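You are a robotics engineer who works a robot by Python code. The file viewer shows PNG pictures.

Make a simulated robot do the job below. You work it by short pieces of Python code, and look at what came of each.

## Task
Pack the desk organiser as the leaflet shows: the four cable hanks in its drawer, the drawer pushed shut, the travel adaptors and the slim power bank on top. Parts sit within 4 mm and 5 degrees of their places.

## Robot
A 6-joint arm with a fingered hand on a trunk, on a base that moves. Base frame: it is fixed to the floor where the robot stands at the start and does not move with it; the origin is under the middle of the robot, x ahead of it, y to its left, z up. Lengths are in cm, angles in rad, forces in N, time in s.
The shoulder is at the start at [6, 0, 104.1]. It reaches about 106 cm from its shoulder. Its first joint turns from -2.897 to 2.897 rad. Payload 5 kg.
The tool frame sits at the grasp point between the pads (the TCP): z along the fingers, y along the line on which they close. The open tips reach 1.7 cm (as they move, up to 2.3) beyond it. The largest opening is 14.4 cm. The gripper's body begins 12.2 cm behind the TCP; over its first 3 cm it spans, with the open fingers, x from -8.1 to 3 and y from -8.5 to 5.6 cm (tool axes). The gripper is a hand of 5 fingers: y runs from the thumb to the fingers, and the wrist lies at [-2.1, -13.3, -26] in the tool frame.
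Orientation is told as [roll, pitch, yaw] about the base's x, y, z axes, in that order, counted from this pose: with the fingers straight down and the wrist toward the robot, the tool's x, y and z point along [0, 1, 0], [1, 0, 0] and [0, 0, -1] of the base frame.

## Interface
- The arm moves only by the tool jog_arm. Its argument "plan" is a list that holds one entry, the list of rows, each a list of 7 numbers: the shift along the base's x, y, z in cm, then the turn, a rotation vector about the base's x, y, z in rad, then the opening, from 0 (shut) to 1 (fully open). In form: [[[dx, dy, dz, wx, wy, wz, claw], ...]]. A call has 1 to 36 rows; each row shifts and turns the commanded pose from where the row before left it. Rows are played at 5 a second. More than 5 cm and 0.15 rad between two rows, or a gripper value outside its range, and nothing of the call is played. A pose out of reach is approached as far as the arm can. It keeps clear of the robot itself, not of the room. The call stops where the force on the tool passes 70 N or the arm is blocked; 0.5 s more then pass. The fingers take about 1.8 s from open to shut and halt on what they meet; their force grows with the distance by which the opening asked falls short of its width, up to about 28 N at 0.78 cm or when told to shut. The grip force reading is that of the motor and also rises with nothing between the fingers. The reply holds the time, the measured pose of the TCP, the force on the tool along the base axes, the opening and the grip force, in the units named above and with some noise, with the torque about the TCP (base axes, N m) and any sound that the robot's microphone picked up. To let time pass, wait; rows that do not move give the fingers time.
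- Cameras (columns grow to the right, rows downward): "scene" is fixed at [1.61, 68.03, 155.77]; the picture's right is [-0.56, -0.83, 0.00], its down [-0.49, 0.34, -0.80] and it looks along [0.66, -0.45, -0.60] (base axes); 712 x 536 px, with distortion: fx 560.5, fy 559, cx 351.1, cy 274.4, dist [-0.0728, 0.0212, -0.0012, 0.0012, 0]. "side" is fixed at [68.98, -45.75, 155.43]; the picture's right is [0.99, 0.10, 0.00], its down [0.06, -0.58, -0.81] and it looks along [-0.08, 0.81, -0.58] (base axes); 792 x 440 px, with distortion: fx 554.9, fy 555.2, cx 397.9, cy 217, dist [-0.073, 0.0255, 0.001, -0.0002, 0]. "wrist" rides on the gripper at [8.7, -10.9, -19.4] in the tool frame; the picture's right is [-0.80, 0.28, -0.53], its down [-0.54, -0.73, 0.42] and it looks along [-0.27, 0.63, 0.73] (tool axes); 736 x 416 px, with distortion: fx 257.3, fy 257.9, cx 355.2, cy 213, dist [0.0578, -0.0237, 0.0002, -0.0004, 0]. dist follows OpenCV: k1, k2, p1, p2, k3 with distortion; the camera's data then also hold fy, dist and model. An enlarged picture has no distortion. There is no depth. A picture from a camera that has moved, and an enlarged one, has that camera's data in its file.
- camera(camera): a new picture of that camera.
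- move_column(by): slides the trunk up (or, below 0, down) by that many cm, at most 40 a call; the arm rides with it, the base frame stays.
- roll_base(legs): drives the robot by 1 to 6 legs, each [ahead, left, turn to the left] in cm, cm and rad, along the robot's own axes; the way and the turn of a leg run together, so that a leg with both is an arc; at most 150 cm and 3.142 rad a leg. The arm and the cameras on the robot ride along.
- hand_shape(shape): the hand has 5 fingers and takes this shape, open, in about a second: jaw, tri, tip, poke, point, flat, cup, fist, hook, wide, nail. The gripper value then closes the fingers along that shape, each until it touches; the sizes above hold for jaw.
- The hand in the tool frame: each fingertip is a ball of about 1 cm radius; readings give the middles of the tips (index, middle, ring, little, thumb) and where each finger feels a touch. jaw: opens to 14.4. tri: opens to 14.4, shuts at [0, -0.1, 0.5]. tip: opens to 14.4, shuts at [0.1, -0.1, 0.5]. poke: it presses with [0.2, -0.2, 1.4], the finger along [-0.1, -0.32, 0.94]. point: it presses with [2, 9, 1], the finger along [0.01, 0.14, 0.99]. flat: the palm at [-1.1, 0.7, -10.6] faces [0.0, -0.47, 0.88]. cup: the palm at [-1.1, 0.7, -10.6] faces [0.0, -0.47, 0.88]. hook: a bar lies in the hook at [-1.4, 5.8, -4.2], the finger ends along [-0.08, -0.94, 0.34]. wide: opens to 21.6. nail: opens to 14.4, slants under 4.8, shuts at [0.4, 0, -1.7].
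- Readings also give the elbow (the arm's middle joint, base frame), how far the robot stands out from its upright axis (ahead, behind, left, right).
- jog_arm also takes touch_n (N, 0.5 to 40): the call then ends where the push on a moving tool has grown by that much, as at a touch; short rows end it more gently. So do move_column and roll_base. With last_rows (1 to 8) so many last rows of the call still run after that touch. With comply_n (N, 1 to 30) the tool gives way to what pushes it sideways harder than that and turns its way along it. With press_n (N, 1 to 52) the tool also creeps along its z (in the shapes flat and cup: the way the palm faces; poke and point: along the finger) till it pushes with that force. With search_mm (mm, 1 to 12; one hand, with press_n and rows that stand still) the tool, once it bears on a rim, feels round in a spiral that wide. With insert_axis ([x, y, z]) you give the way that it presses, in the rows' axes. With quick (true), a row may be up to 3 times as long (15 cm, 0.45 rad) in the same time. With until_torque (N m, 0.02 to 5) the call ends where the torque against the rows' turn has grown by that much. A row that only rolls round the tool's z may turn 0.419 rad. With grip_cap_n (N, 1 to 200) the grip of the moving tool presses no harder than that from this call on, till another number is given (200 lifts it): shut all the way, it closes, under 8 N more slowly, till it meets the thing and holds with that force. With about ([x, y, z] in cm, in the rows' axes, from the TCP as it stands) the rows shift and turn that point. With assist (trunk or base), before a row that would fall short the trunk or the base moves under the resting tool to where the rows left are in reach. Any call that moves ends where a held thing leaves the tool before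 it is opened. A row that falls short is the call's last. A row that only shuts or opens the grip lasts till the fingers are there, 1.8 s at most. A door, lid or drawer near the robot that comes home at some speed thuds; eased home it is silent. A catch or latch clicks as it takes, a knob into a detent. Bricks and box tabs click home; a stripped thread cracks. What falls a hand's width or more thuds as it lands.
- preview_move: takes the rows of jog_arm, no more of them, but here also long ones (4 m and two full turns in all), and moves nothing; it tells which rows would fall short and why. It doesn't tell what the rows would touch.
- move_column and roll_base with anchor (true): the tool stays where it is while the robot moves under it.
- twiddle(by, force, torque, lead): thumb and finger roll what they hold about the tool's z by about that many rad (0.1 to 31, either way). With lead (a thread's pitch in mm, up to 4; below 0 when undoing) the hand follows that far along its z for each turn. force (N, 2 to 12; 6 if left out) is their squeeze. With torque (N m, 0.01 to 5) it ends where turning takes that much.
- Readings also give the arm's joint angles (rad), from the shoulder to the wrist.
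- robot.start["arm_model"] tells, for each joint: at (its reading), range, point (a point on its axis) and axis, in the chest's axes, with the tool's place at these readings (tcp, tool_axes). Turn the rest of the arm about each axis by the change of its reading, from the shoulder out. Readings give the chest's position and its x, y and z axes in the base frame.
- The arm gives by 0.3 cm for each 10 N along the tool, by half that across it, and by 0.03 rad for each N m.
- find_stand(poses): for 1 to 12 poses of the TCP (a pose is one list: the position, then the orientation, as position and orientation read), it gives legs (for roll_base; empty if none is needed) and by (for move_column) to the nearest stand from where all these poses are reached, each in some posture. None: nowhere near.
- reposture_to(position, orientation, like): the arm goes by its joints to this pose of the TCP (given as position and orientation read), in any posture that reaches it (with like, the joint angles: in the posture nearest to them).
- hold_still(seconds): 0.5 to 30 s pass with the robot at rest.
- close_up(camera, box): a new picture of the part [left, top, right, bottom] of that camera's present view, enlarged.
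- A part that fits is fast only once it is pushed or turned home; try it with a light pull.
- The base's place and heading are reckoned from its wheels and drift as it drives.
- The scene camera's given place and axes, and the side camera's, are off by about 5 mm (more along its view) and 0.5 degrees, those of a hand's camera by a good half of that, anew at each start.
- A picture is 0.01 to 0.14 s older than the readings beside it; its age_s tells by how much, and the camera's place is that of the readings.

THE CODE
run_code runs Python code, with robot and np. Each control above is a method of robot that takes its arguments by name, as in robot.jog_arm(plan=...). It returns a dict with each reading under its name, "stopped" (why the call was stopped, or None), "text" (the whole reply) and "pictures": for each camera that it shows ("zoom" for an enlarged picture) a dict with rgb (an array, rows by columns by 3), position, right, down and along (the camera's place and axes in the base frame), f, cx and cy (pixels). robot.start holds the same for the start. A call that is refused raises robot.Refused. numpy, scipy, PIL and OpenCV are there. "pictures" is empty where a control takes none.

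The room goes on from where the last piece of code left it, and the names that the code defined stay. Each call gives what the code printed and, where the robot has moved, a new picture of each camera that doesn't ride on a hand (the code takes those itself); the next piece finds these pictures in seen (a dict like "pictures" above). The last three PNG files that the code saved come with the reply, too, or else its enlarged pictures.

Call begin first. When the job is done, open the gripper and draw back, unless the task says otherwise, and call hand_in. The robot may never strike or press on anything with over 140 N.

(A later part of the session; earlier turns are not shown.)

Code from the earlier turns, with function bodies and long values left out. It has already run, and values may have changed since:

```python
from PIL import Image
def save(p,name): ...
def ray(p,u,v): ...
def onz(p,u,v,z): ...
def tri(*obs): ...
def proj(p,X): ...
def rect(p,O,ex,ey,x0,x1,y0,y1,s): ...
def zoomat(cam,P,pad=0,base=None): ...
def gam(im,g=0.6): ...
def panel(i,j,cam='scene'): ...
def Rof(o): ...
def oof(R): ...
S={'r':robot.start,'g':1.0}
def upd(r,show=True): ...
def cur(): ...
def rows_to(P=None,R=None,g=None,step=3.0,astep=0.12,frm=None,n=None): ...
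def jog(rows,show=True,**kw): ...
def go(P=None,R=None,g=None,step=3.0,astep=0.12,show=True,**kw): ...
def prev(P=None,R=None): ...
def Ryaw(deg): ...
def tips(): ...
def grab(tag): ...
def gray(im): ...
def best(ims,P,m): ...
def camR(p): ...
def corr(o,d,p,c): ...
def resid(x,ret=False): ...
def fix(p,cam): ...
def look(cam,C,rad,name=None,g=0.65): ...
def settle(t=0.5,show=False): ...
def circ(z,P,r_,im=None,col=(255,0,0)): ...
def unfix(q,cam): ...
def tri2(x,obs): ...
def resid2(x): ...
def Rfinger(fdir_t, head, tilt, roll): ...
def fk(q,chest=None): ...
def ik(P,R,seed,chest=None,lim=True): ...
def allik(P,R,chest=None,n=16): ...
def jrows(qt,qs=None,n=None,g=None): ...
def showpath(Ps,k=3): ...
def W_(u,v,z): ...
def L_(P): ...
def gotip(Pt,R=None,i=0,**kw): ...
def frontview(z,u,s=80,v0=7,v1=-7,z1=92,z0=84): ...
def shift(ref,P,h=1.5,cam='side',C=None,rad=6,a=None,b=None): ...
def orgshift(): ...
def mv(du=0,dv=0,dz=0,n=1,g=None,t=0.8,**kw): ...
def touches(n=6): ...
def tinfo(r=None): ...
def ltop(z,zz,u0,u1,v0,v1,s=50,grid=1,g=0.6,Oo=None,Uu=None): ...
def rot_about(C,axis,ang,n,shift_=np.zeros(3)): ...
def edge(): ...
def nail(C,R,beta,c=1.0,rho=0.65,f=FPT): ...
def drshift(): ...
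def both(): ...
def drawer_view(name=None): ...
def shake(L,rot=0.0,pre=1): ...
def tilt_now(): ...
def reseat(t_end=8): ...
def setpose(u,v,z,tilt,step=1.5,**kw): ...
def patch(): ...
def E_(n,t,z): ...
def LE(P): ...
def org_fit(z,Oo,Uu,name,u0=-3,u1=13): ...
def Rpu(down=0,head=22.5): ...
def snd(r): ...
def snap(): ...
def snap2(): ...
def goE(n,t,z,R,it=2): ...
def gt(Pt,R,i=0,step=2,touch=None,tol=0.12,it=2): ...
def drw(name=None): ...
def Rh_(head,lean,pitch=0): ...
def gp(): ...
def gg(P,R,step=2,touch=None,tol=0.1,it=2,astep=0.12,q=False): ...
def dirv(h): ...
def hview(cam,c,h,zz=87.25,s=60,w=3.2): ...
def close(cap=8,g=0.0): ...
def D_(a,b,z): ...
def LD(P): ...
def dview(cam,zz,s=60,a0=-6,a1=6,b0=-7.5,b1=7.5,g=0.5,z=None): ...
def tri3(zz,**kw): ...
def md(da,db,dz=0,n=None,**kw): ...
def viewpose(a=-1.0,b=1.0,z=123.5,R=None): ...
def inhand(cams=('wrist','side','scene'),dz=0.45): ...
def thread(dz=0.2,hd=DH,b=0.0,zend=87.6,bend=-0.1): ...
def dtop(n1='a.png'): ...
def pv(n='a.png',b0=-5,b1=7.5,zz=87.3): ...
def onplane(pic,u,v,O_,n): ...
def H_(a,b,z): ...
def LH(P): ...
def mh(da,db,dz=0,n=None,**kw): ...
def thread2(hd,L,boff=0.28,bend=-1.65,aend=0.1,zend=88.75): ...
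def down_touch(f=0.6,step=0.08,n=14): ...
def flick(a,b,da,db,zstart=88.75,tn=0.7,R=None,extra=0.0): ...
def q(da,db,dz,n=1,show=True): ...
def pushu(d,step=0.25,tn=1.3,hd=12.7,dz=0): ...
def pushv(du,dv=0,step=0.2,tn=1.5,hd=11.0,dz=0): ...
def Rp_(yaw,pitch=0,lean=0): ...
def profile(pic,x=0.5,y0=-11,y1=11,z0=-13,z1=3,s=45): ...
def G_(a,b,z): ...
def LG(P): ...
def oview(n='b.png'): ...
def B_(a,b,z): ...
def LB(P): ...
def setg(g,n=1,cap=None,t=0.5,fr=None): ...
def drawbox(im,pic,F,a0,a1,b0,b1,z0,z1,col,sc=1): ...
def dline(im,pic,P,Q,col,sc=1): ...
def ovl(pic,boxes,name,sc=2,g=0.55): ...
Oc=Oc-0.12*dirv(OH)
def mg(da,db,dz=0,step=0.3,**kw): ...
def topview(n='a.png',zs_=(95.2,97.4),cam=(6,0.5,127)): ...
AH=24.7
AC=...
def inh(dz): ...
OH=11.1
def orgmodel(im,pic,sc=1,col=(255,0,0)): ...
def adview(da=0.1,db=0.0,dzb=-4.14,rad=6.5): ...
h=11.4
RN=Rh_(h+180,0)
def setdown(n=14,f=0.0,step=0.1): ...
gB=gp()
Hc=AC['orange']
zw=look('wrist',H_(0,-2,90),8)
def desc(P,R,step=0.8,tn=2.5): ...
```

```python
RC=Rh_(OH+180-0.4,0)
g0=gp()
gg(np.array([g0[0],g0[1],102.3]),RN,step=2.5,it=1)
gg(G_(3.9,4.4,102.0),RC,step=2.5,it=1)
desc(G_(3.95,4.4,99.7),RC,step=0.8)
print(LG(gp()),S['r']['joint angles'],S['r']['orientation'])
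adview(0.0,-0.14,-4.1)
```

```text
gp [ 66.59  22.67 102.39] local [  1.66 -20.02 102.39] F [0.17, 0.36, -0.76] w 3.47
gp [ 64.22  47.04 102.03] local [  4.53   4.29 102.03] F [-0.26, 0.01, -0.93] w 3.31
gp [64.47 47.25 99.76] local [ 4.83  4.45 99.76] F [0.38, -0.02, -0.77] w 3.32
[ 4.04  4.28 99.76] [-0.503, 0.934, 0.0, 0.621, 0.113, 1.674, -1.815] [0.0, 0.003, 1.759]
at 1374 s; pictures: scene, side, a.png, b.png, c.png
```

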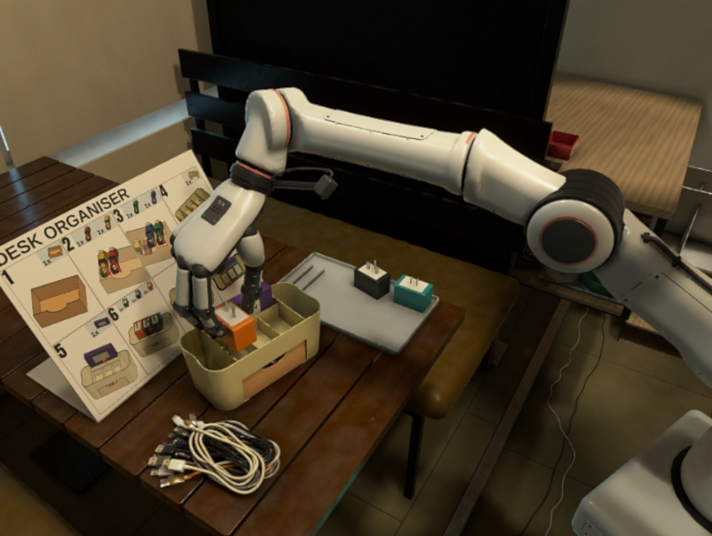

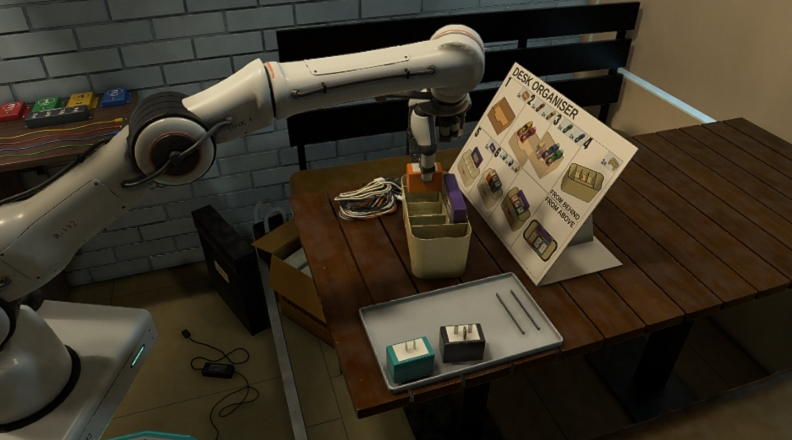

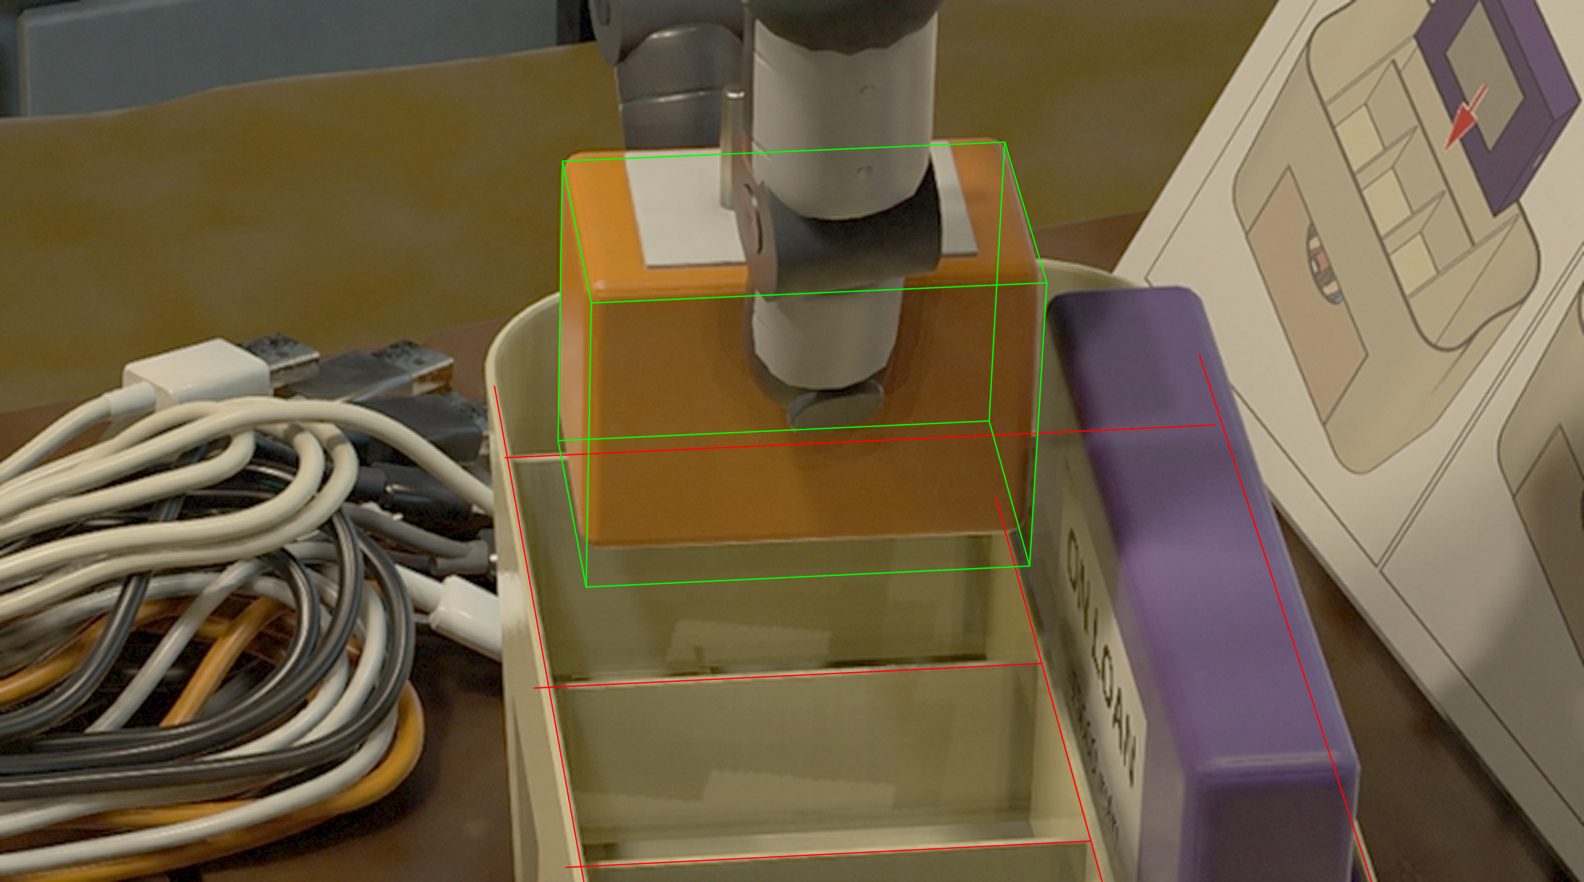

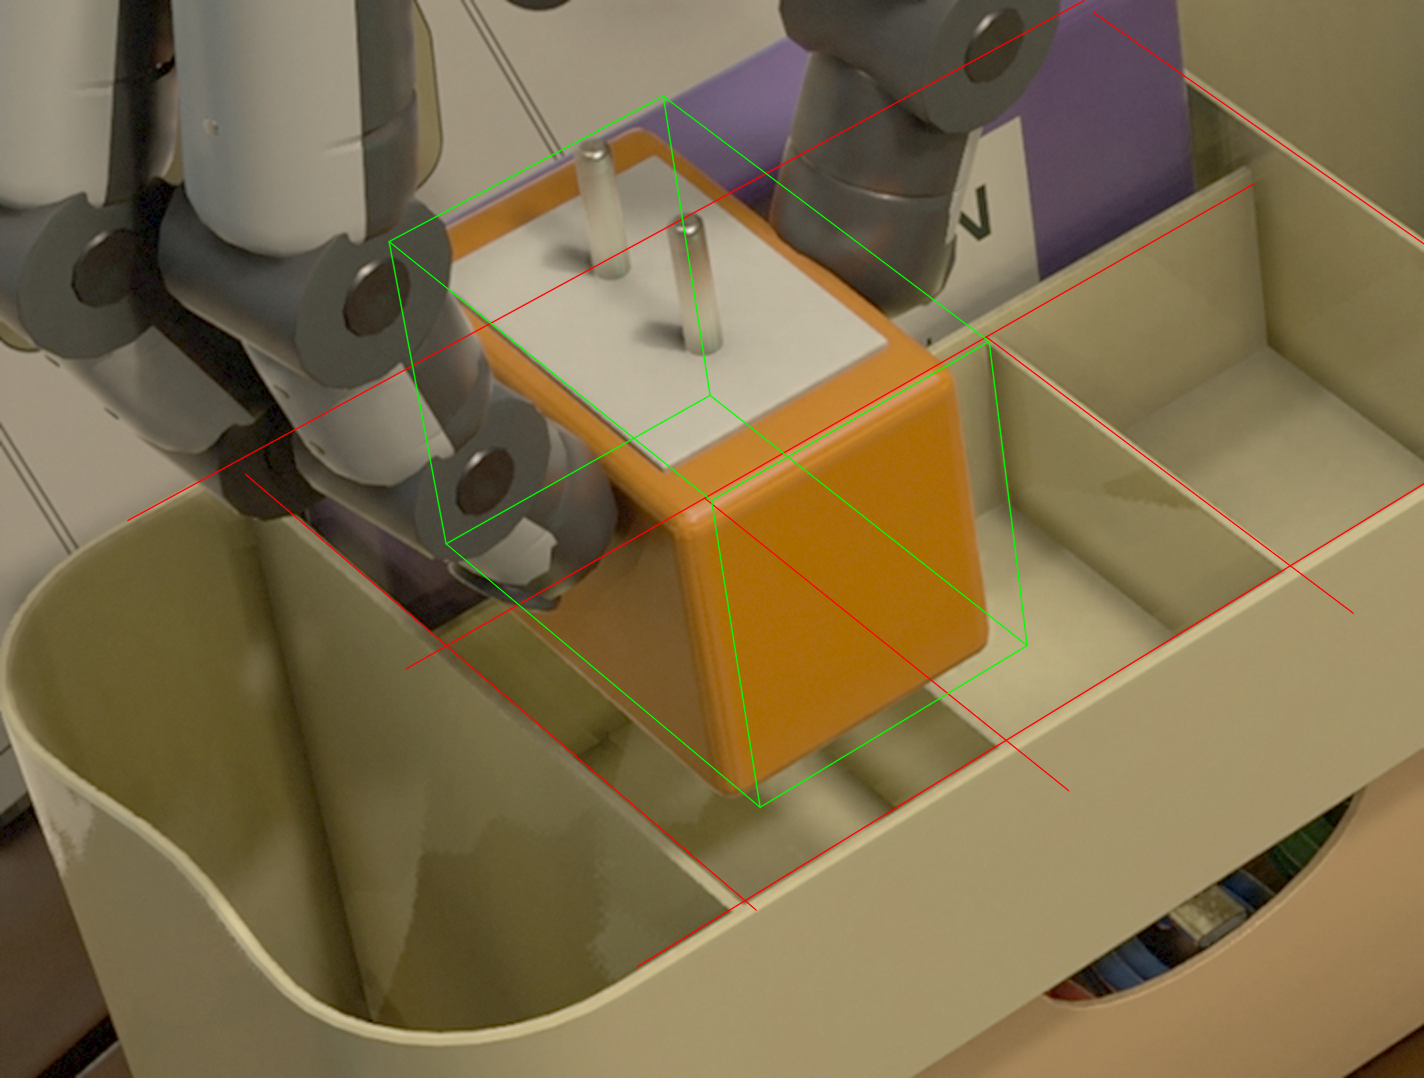

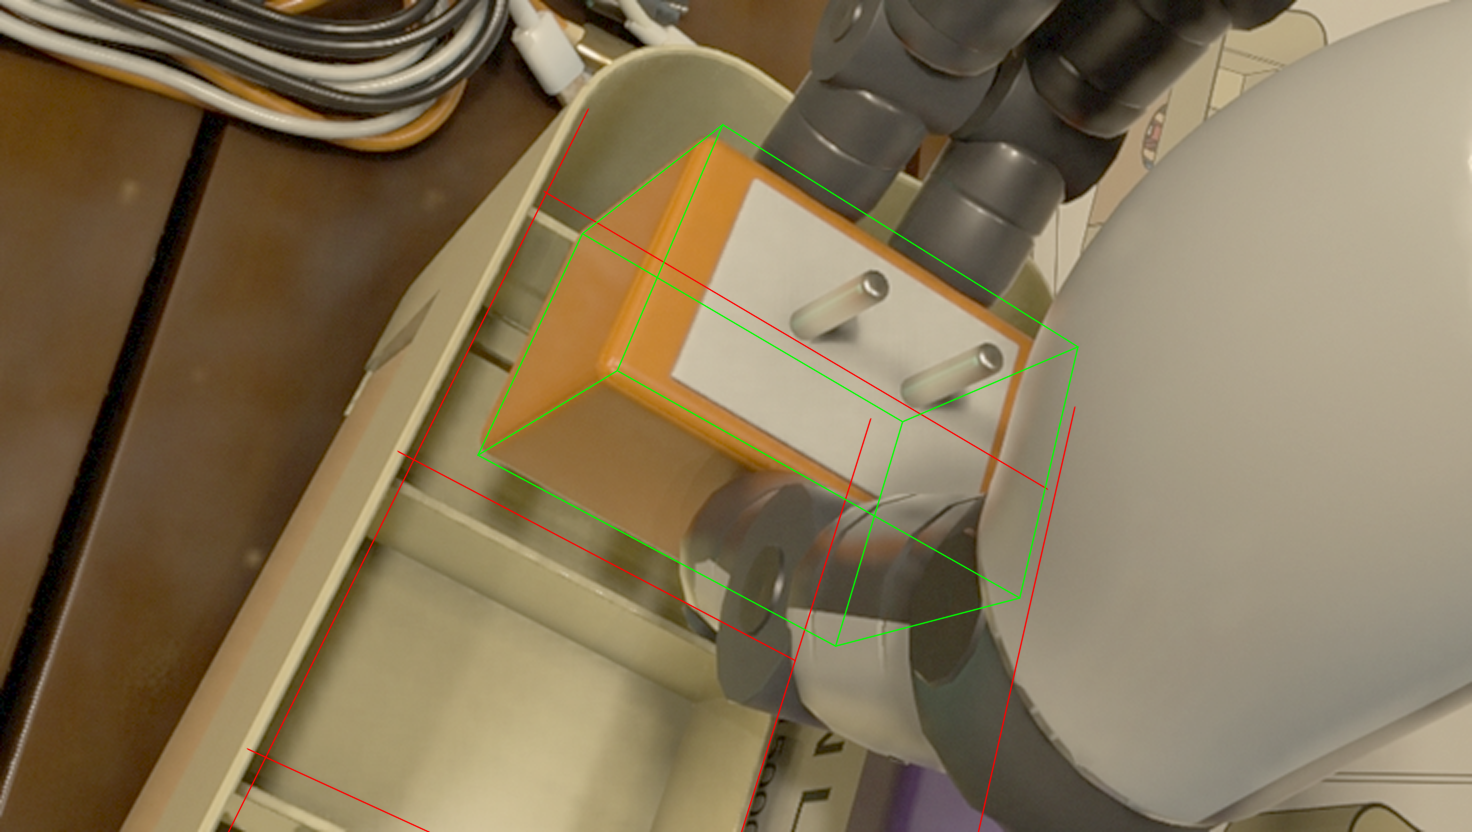

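```python
mg(-0.12,0.02,0)
def lower(dz,step=0.25,fz0=-0.9,lim=1.2,chunk=0.75):
    n=int(np.ceil(dz/chunk))
    for k in range(n):
        d=dz/n; m=int(np.ceil(d/step))
        r=jog([[0,0,-d/m,0,0,0,S['g']]]*m,show=False,touch_n=2.5); st=r['stopped']; r=settle(0.7); F=np.array(r['mean force'])
        print(LG(gp()),F,r['wrist_torque'],'STOP' if st else '')
        if np.linalg.norm(F-[0,0,fz0])>lim: return False
    return True
lower(3.45)
print(S['r'].get('touch'))
z=look('scene',G_(4,4.5,95),6,'b.png',g=0.55); z=look('side',G_(4,4.5,95),6,'a.png',g=0.55); z=look('wrist',G_(3,4.5,95),6,'c.png',g=0.55)
```

```text
gp [ 3.85  4.4  99.73] [-0.06, -0.06, -1.09] [0.0, 0.01, 0.0] None
[ 4.09  4.3  99.08] [ 0.15 -0.05 -0.93] [0.0, -0.03, 0.03] 
[ 4.02  4.47 98.41] [-0.1   0.49 -1.02] [0.01, 0.0, 0.01] 
[ 4.04  4.32 97.62] [ 0.02  0.02 -0.95] [0.03, 0.03, 0.01] 
[ 4.    4.24 96.88] [-0.38  1.12 -0.64] [0.06, -0.02, -0.03] 
[[1.33, 1.87, 0.66], [-1.15, 1.9, 0.63], None, None, [-0.04, -2.09, 0.4]]
at 1382 s; pictures: scene, side, b.png, a.png, c.png
```

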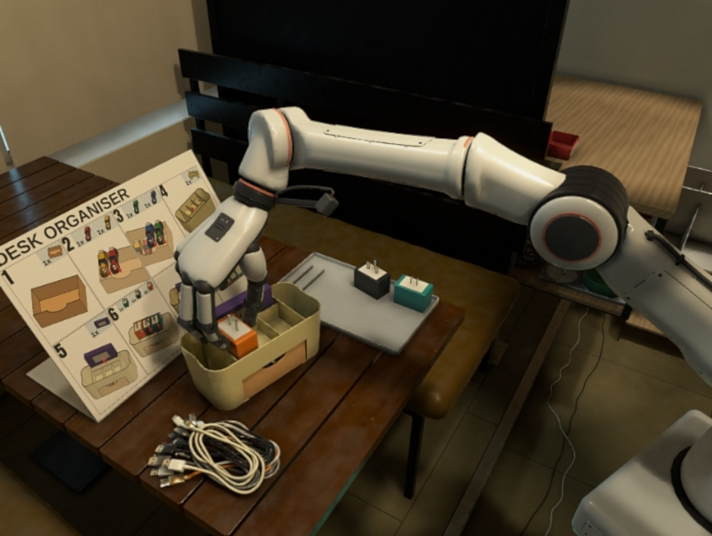

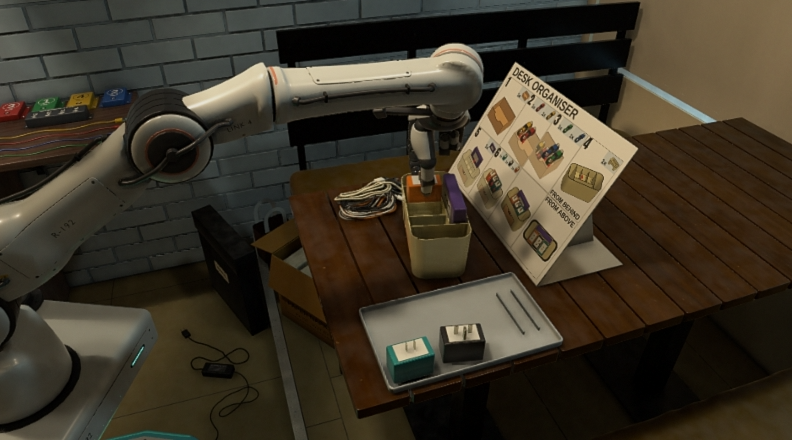

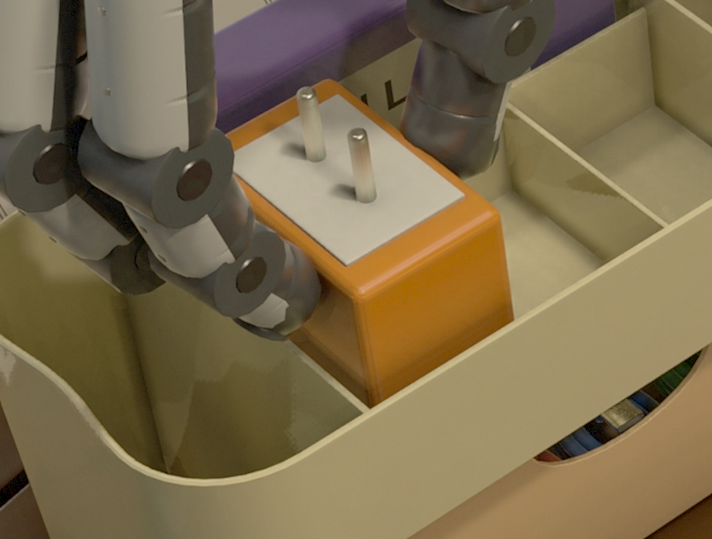

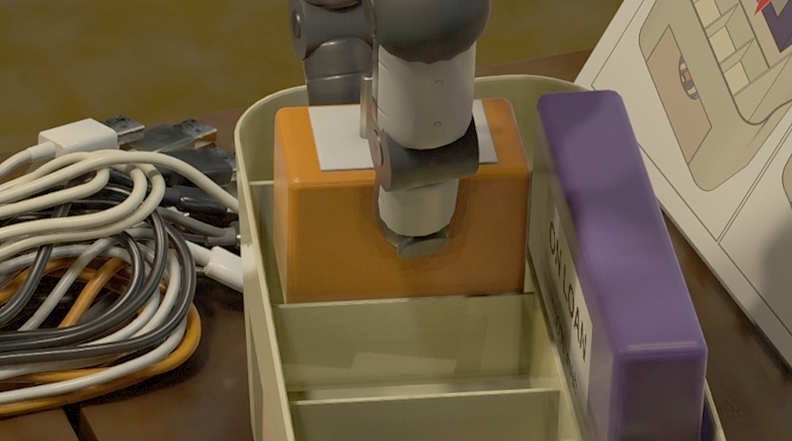

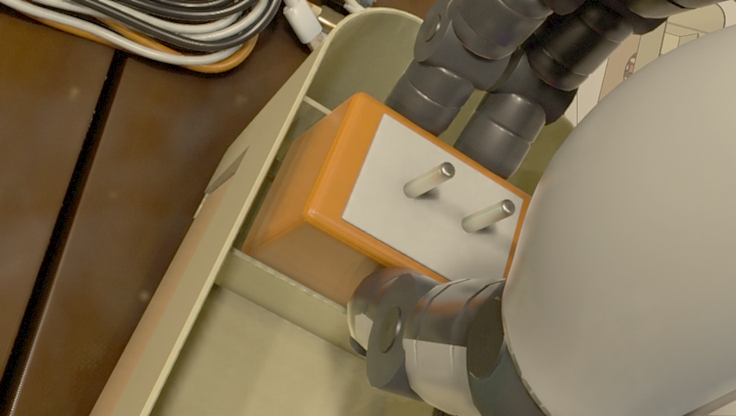

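```python
mg(-0.03,0.17,0)
lower(0.6,step=0.15,chunk=0.3)
for k in range(6):
    jog([[0,0,-0.1,0,0,0,S['g']]],show=False); r=settle(0.6); print(LG(gp()),r['mean force'],r['touch'][:2])
    if r['mean force'][2]>-0.2: break
z=look('scene',G_(4,4.5,95),6,'b.png',g=0.55)
adview(0.0,0.25,-4.1)
```

```text
gp [ 4.01  4.5  97.01] [0.05, -0.24, -0.81] [0.06, 0.05, -0.01] None
[ 3.99  4.4  96.66] [ 0.08 -0.04 -0.74] [-0.03, 0.03, -0.01] 
[ 4.12  4.45 96.45] [-0.07 -0.07 -1.  ] [0.02, 0.02, -0.01] 
[ 4.02  4.37 96.28] [0.26, -0.14, -1.16] [[1.25, 1.92, 0.71], [-1.23, 1.96, 0.69]]
[ 4.02  4.36 96.28] [-0.14, -0.2, -0.59] [[1.33, 1.87, 0.59], [-1.16, 1.79, 0.65]]
[ 4.06  4.53 96.18] [-0.07, -0.19, -0.74] [[1.27, 1.94, 0.6], [-1.16, 1.94, 0.61]]
[ 3.9   4.45 96.04] [0.27, -0.03, -0.61] [[1.34, 1.96, 0.61], [-1.21, 1.86, 0.65]]
[ 4.02  4.38 95.96] [-0.11, 0.0, -0.81] [[1.29, 1.89, 0.58], [-1.22, 1.84, 0.63]]
[ 4.    4.48 95.79] [0.04, -0.05, -1.18] [[1.29, 1.85, 0.62], [-1.19, 1.94, 0.61]]
at 1393 s; pictures: scene, side, a.png, b.png, c.png
```

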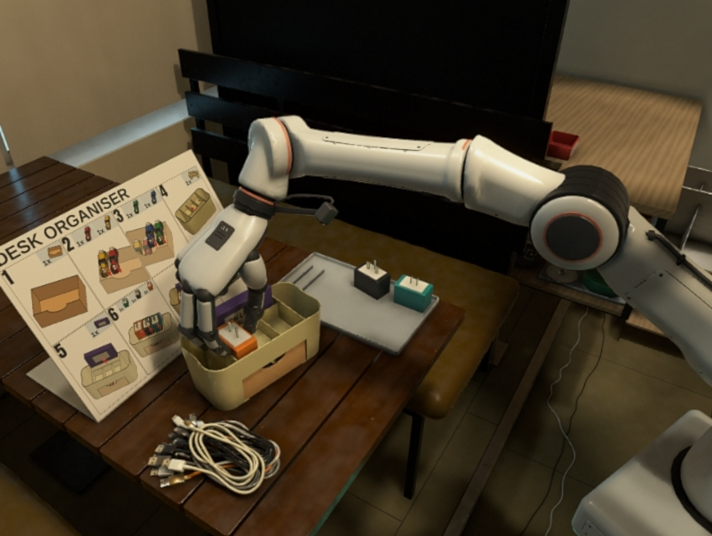

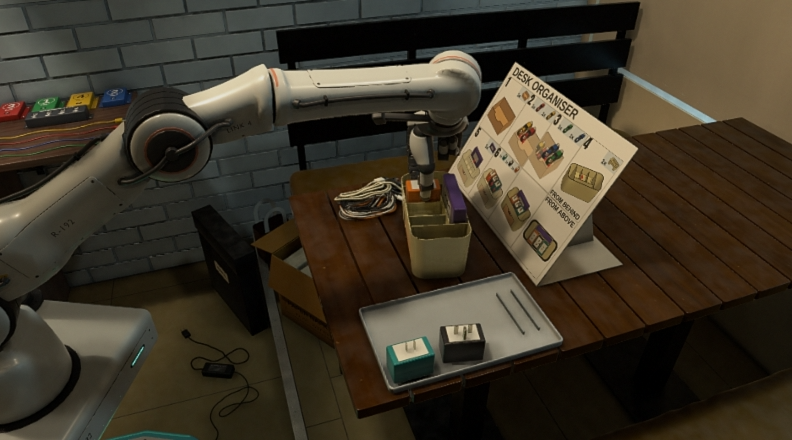

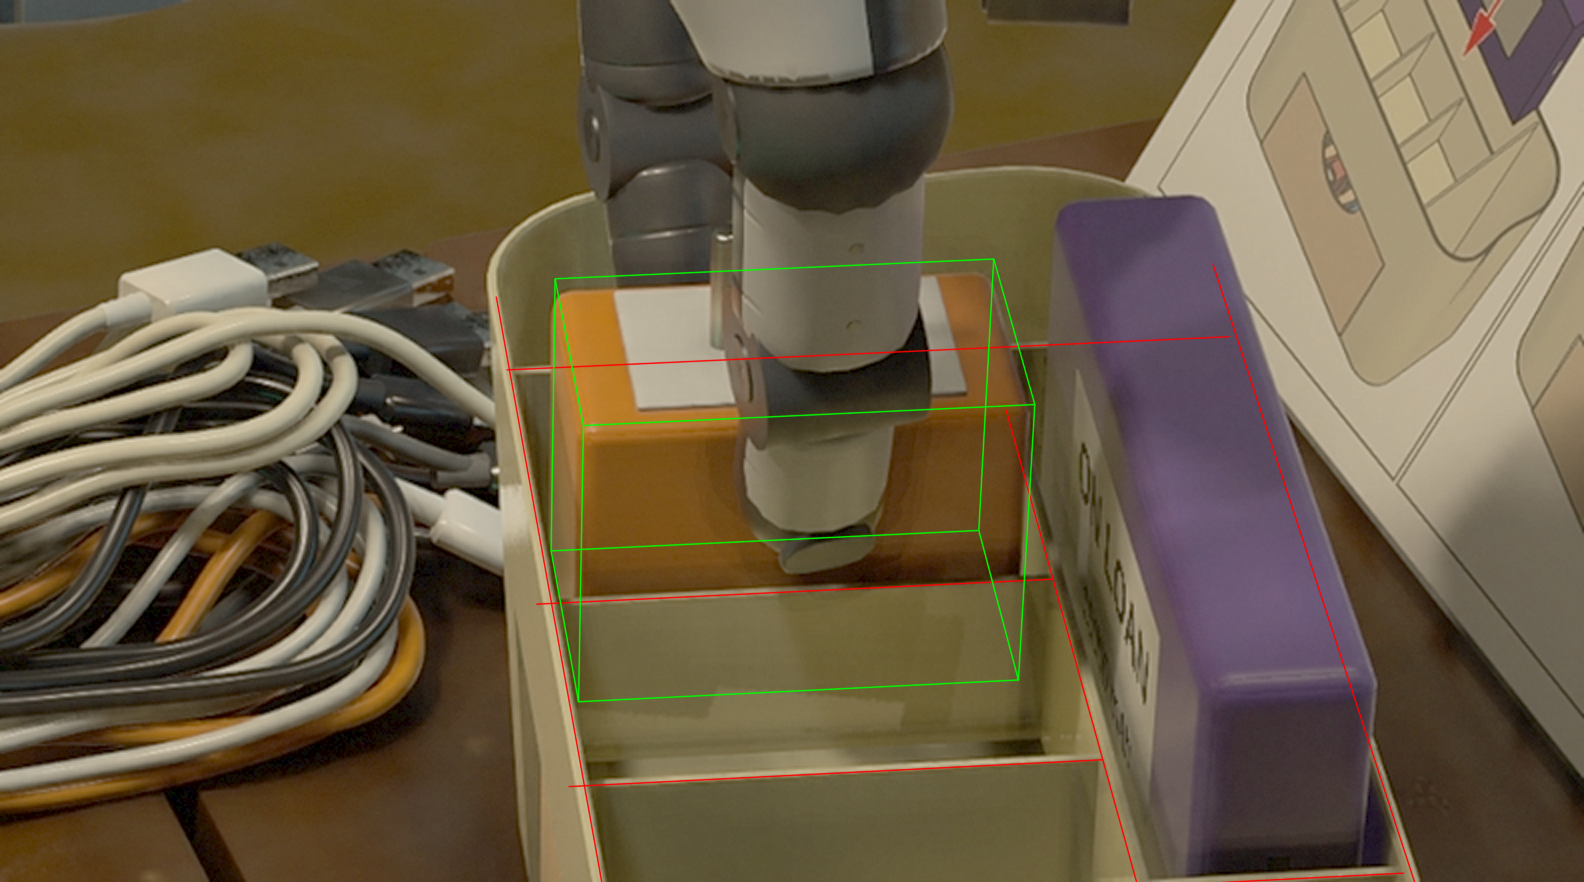

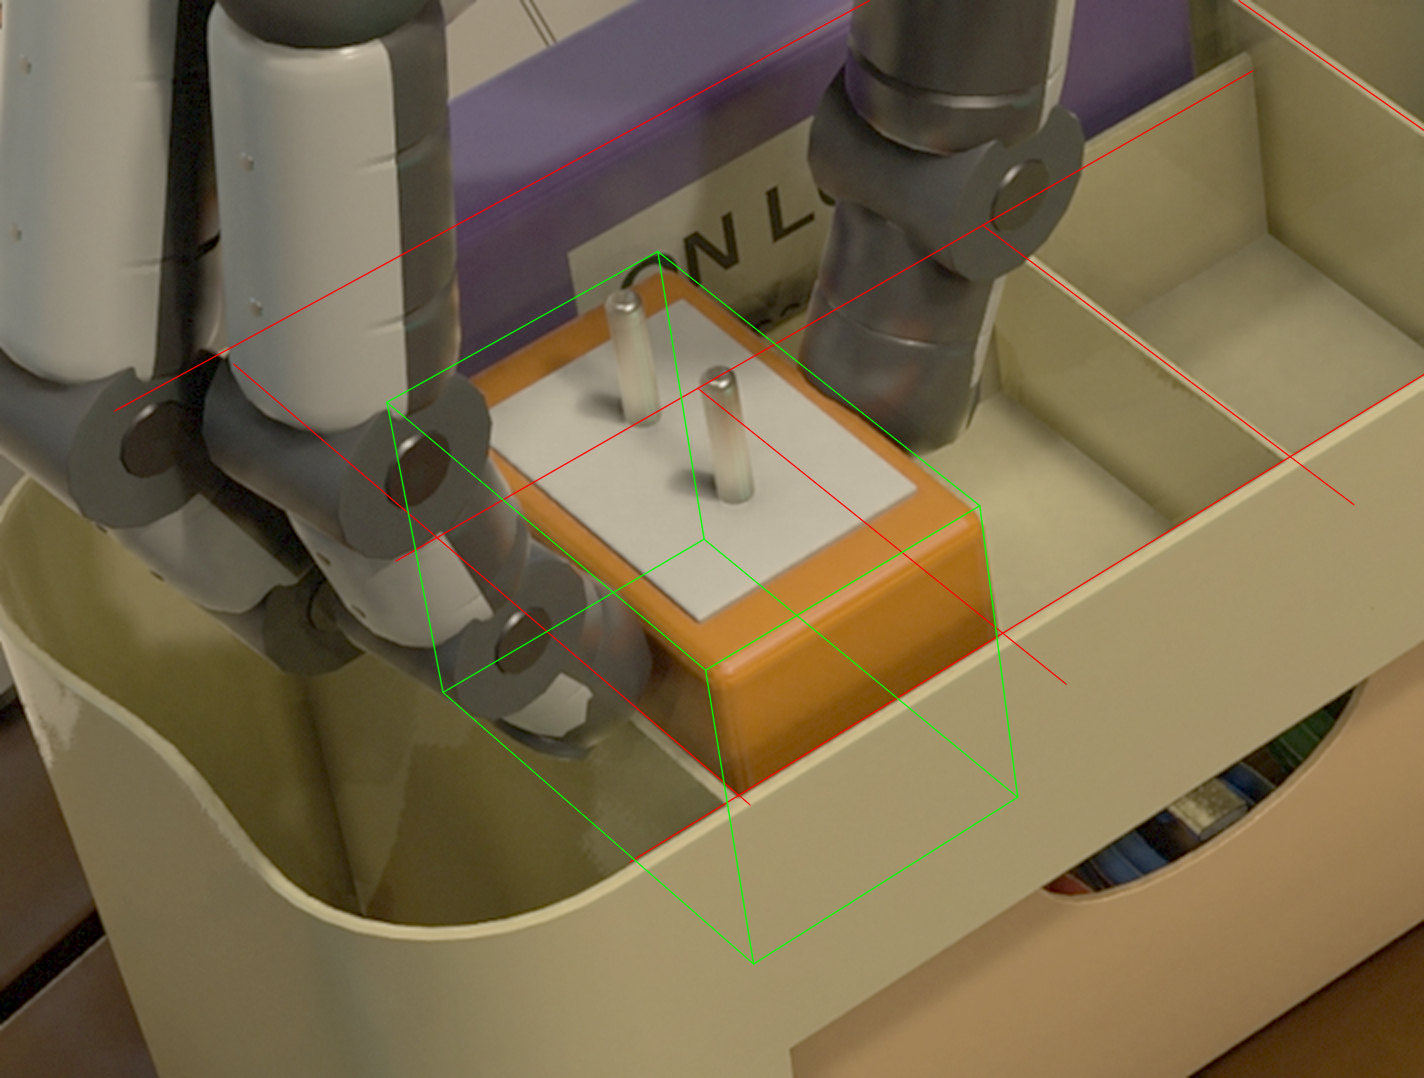

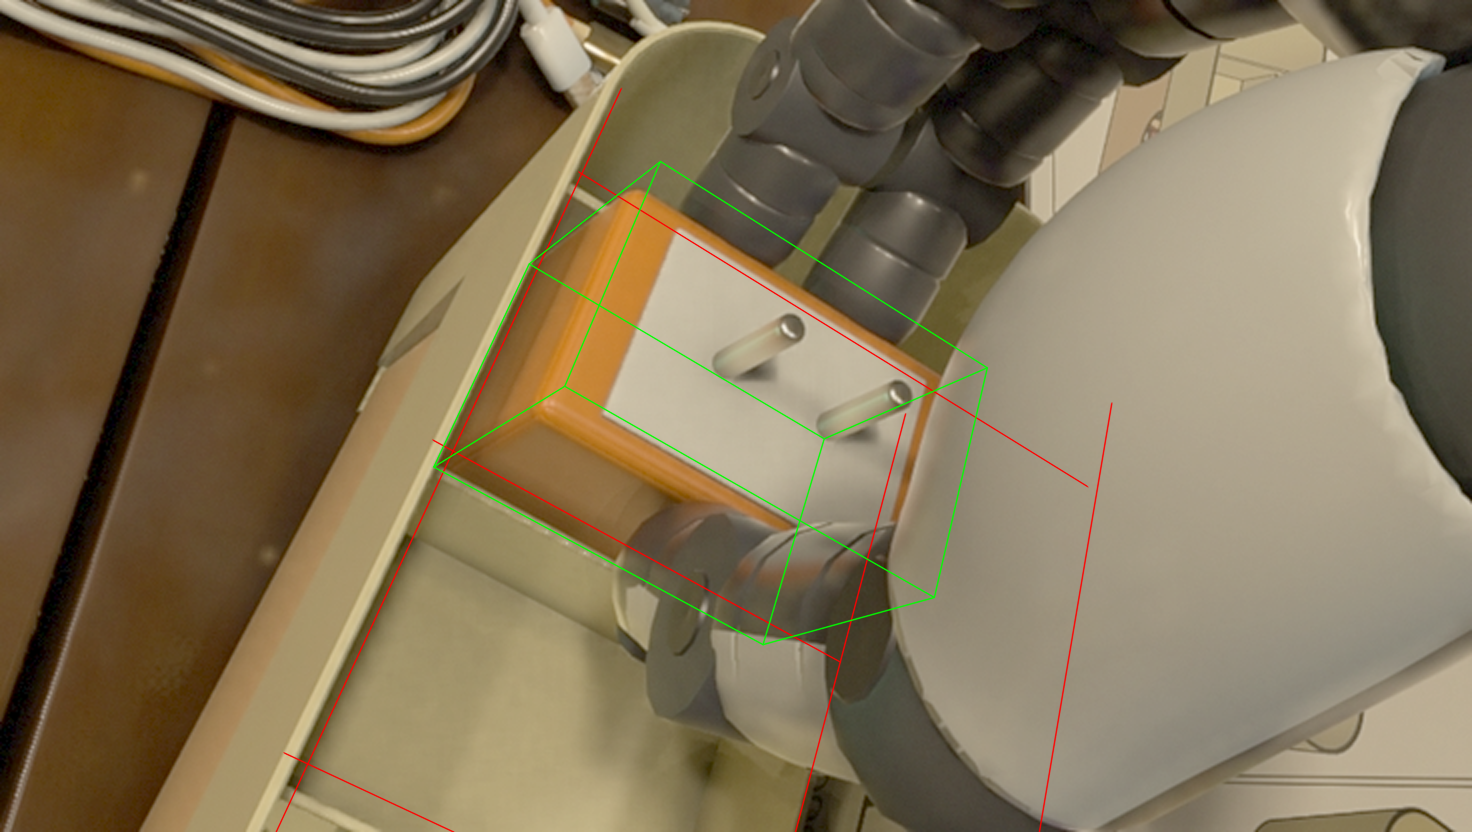

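```python
setg(0.275,2); setg(0.33,1)
mg(0,0,6.0,1.0)
zw=look('wrist',G_(4,3,95),7)
Image.fromarray(np.hstack([ltop(zw,zz_,-1,11,-1,8,60,1,0.6,Oc,dirv(OH)) for zz_ in (95.2,95.7)])).save('a.png')
Image.fromarray(np.hstack([ltop(look(c,G_(4,3,95),7),95.7,-1,11,-1,8,60,1,0.6,Oc,dirv(OH)) for c in ('side','scene')])).save('b.png')
Hc=AC['teal']; h=AH; RN=Rh_(h+180,0)
go(g=0.38,show=False)
gg(G_(0,-14,103),Rh_(198,0),step=3,it=1)
gg(H_(0,0,99),RN,step=3,it=1)
gg(H_(0,0,94),RN,step=2,it=2); print(S['r']['joint angles'])
Image.fromarray(np.hstack([ltop(look(c,H_(0,0,90),7),90.37,-5,7,-6,6,45,1,0.55,Hc,dirv(h)) for c in ('side','scene','wrist')])).save('c.png')
```

```text
g 0.275 w 3.81 gf 0.1 F [0.2, -0.49, 0.16] T [0.0, 0.0, 0.0] ft [[1.38, 3.02, 0.59], [-1.22, 3.0, 0.64], [0.02, -3.22, 0.43]] touch None
g 0.33 w 4.45 gf 0.1 F [-0.1, 0.01, 0.03] T [0.0, 0.02, -0.01] ft [[1.33, 3.38, 0.59], [-1.16, 3.48, 0.57], [-0.05, -3.53, 0.6]] touch None
gp [  3.92   4.57 101.95] [0.18, -0.03, -0.07] [-0.01, -0.01, 0.0] None
gp [ 64.    28.6  102.79] local [  0.39 -13.67 102.79] F [0.32, 0.02, -0.16] w 5.35
gp [64.83 10.31 99.28] local [ -2.69 -31.73  99.28] F [-0.24, 0.26, -0.2] w 5.38
gp [64.98 10.4  93.93] local [ -2.52 -31.67  93.93] F [0.09, 0.11, 0.21] w 5.38
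[0.012, 0.703, 0.0, 1.155, -0.054, 1.936, -2.728]
at 1406 s; pictures: scene, side, a.png, b.png, c.png
```

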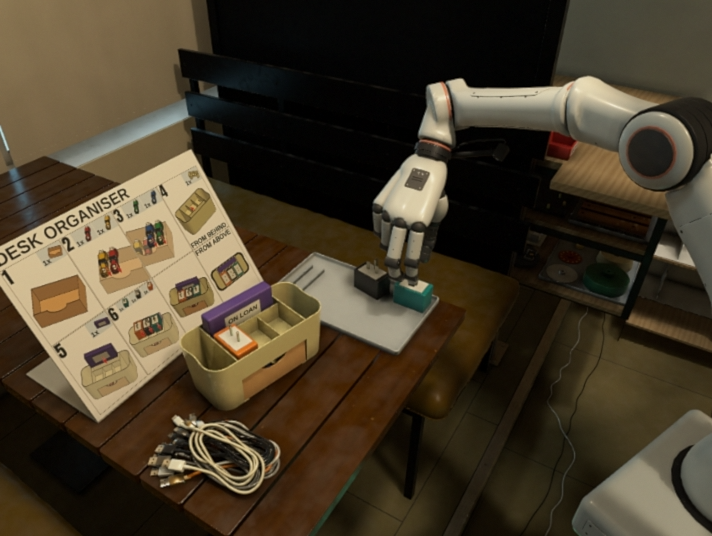

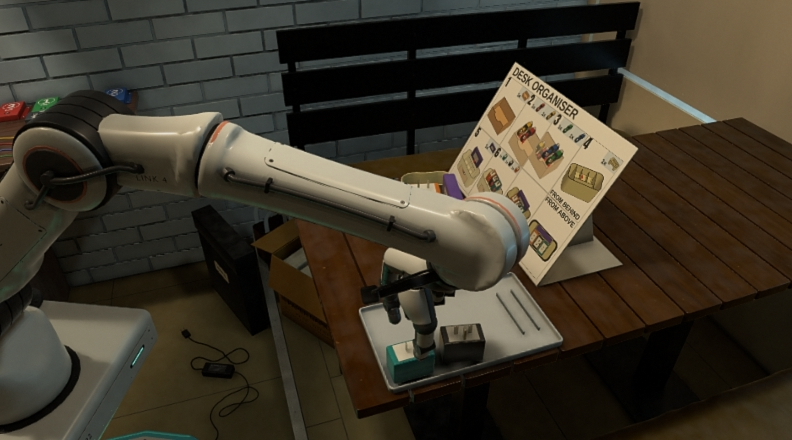

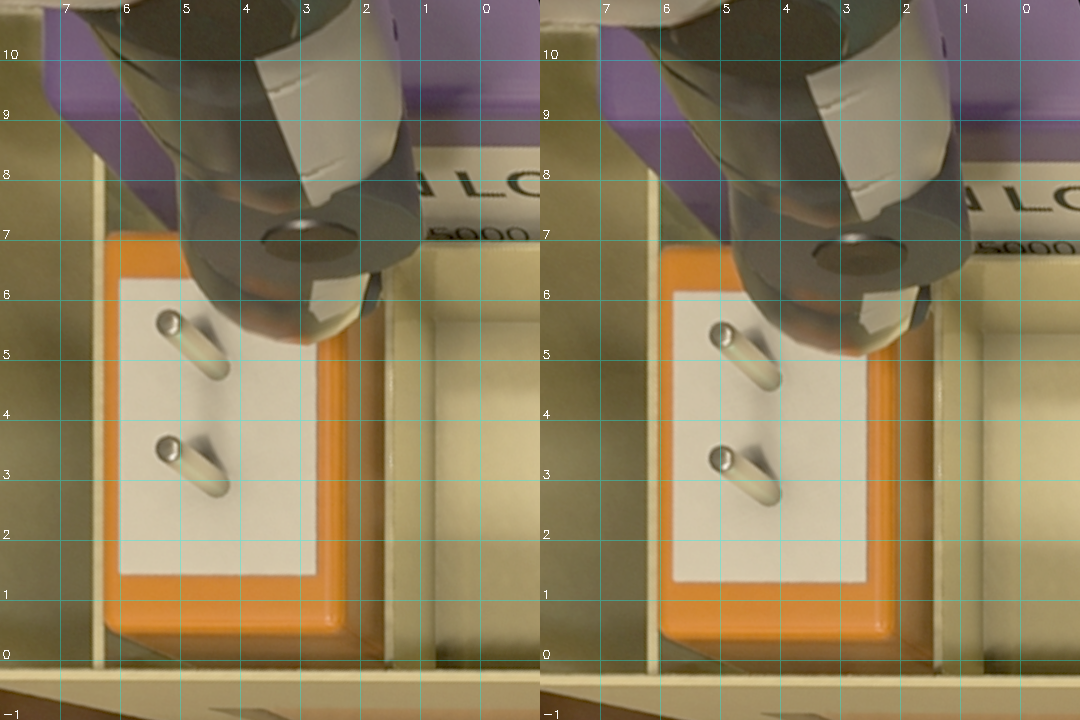

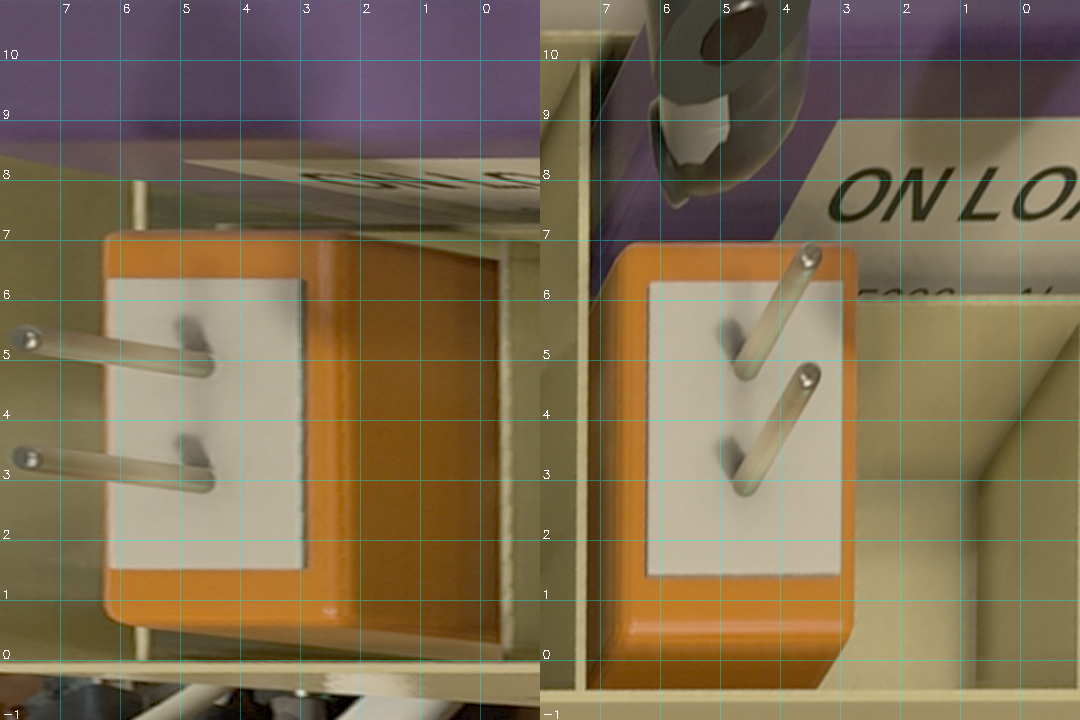

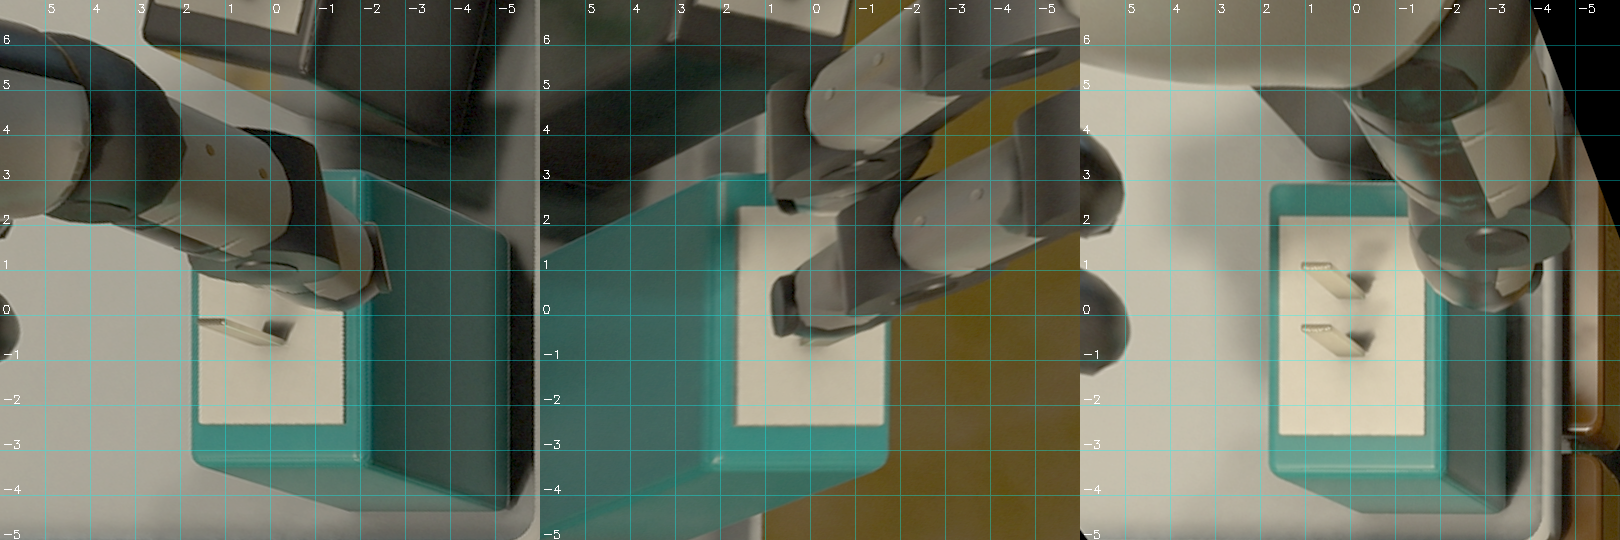

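```python
ok=desc(H_(-0.08,0,89.55),RN)
if ok:
    print(LH(gp()))
    setg(0.0,4,cap=4); setg(0.0,1,cap=12)
    zg=gp()[2]
    if S['r']['width']>3:
        jog([[0,0,0.4,0,0,0,0]]*4+[[0,0,1.5,0,0,0,0]]*7,show=False); r=settle(0.8); print(r['width'],r['mean force'],r['wrist_torque'],r.get('touch'))
        Image.fromarray(inh(90.37-zg)).save('d.png')
        RC=Rh_(OH+180,0)
        gg(G_(3.9,-4.7,102.0),RC,step=2.5,it=1)
        desc(G_(3.95,-4.7,99.7),RC,step=0.8)
        print(LG(gp()),S['r']['joint angles'],S['r']['orientation'],S['r']['touch'])
        t=S['r']['touch']; yo=(t[0][1]+t[1][1])/4+t[4][1]/2; print('yo',yo)
        adview(0.0,yo+0.25,-(zg-85.4))
```

```text
gp [64.99 10.45 89.33] local [ -2.5  -31.62  89.33] F [0.37, 0.34, -0.1] w 5.38
[ 0.01 -0.09 89.33]
g 0.0 w 3.98 gf 4.2 F [0.12, -0.25, 0.01] T [0.03, -0.05, -0.05] ft [[1.35, 2.88, 0.55], [-1.34, 2.98, 0.54], [-0.03, -2.83, 0.36]] touch [[1.2, 2.01, 0.5], [-1.29, 2.03, 0.47], None, None, [-0.04, -1.99, 0.42]]
g 0.0 w 3.91 gf 11.8 F [0.0, 0.43, -0.1] T [0.03, 0.02, 0.02] ft [[1.35, 2.88, 0.55], [-1.26, 2.94, 0.47], [0.09, -2.88, 0.45]] touch [[1.18, 1.97, 0.48], [-1.25, 2.01, 0.48], None, None, [0.07, -1.92, 0.38]]
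3.91 [0.17, 0.15, -0.81] [-0.02, -0.01, -0.03] [[1.27, 2.04, 0.48], [-1.16, 2.05, 0.39], None, None, [0.0, -2.01, 0.4]]
gp [ 65.91  38.42 101.99] local [  4.36  -4.49 101.99] F [-0.14, 0.2, -1.18] w 3.77
gp [66.15 38.29 99.76] local [ 4.56 -4.67 99.76] F [0.03, 0.12, -0.66] w 3.78
[ 3.96 -4.84 99.76] [-0.375, 0.813, 0.0, 0.834, 0.138, 1.686, -1.983] [0.005, -0.004, 1.766] [[1.17, 1.99, 0.46], [-1.16, 2.02, 0.38], None, None, [0.04, -1.93, 0.39]]
yo 0.03749999999999998
at 1423 s; pictures: scene, side, a.png, b.png, c.png
```

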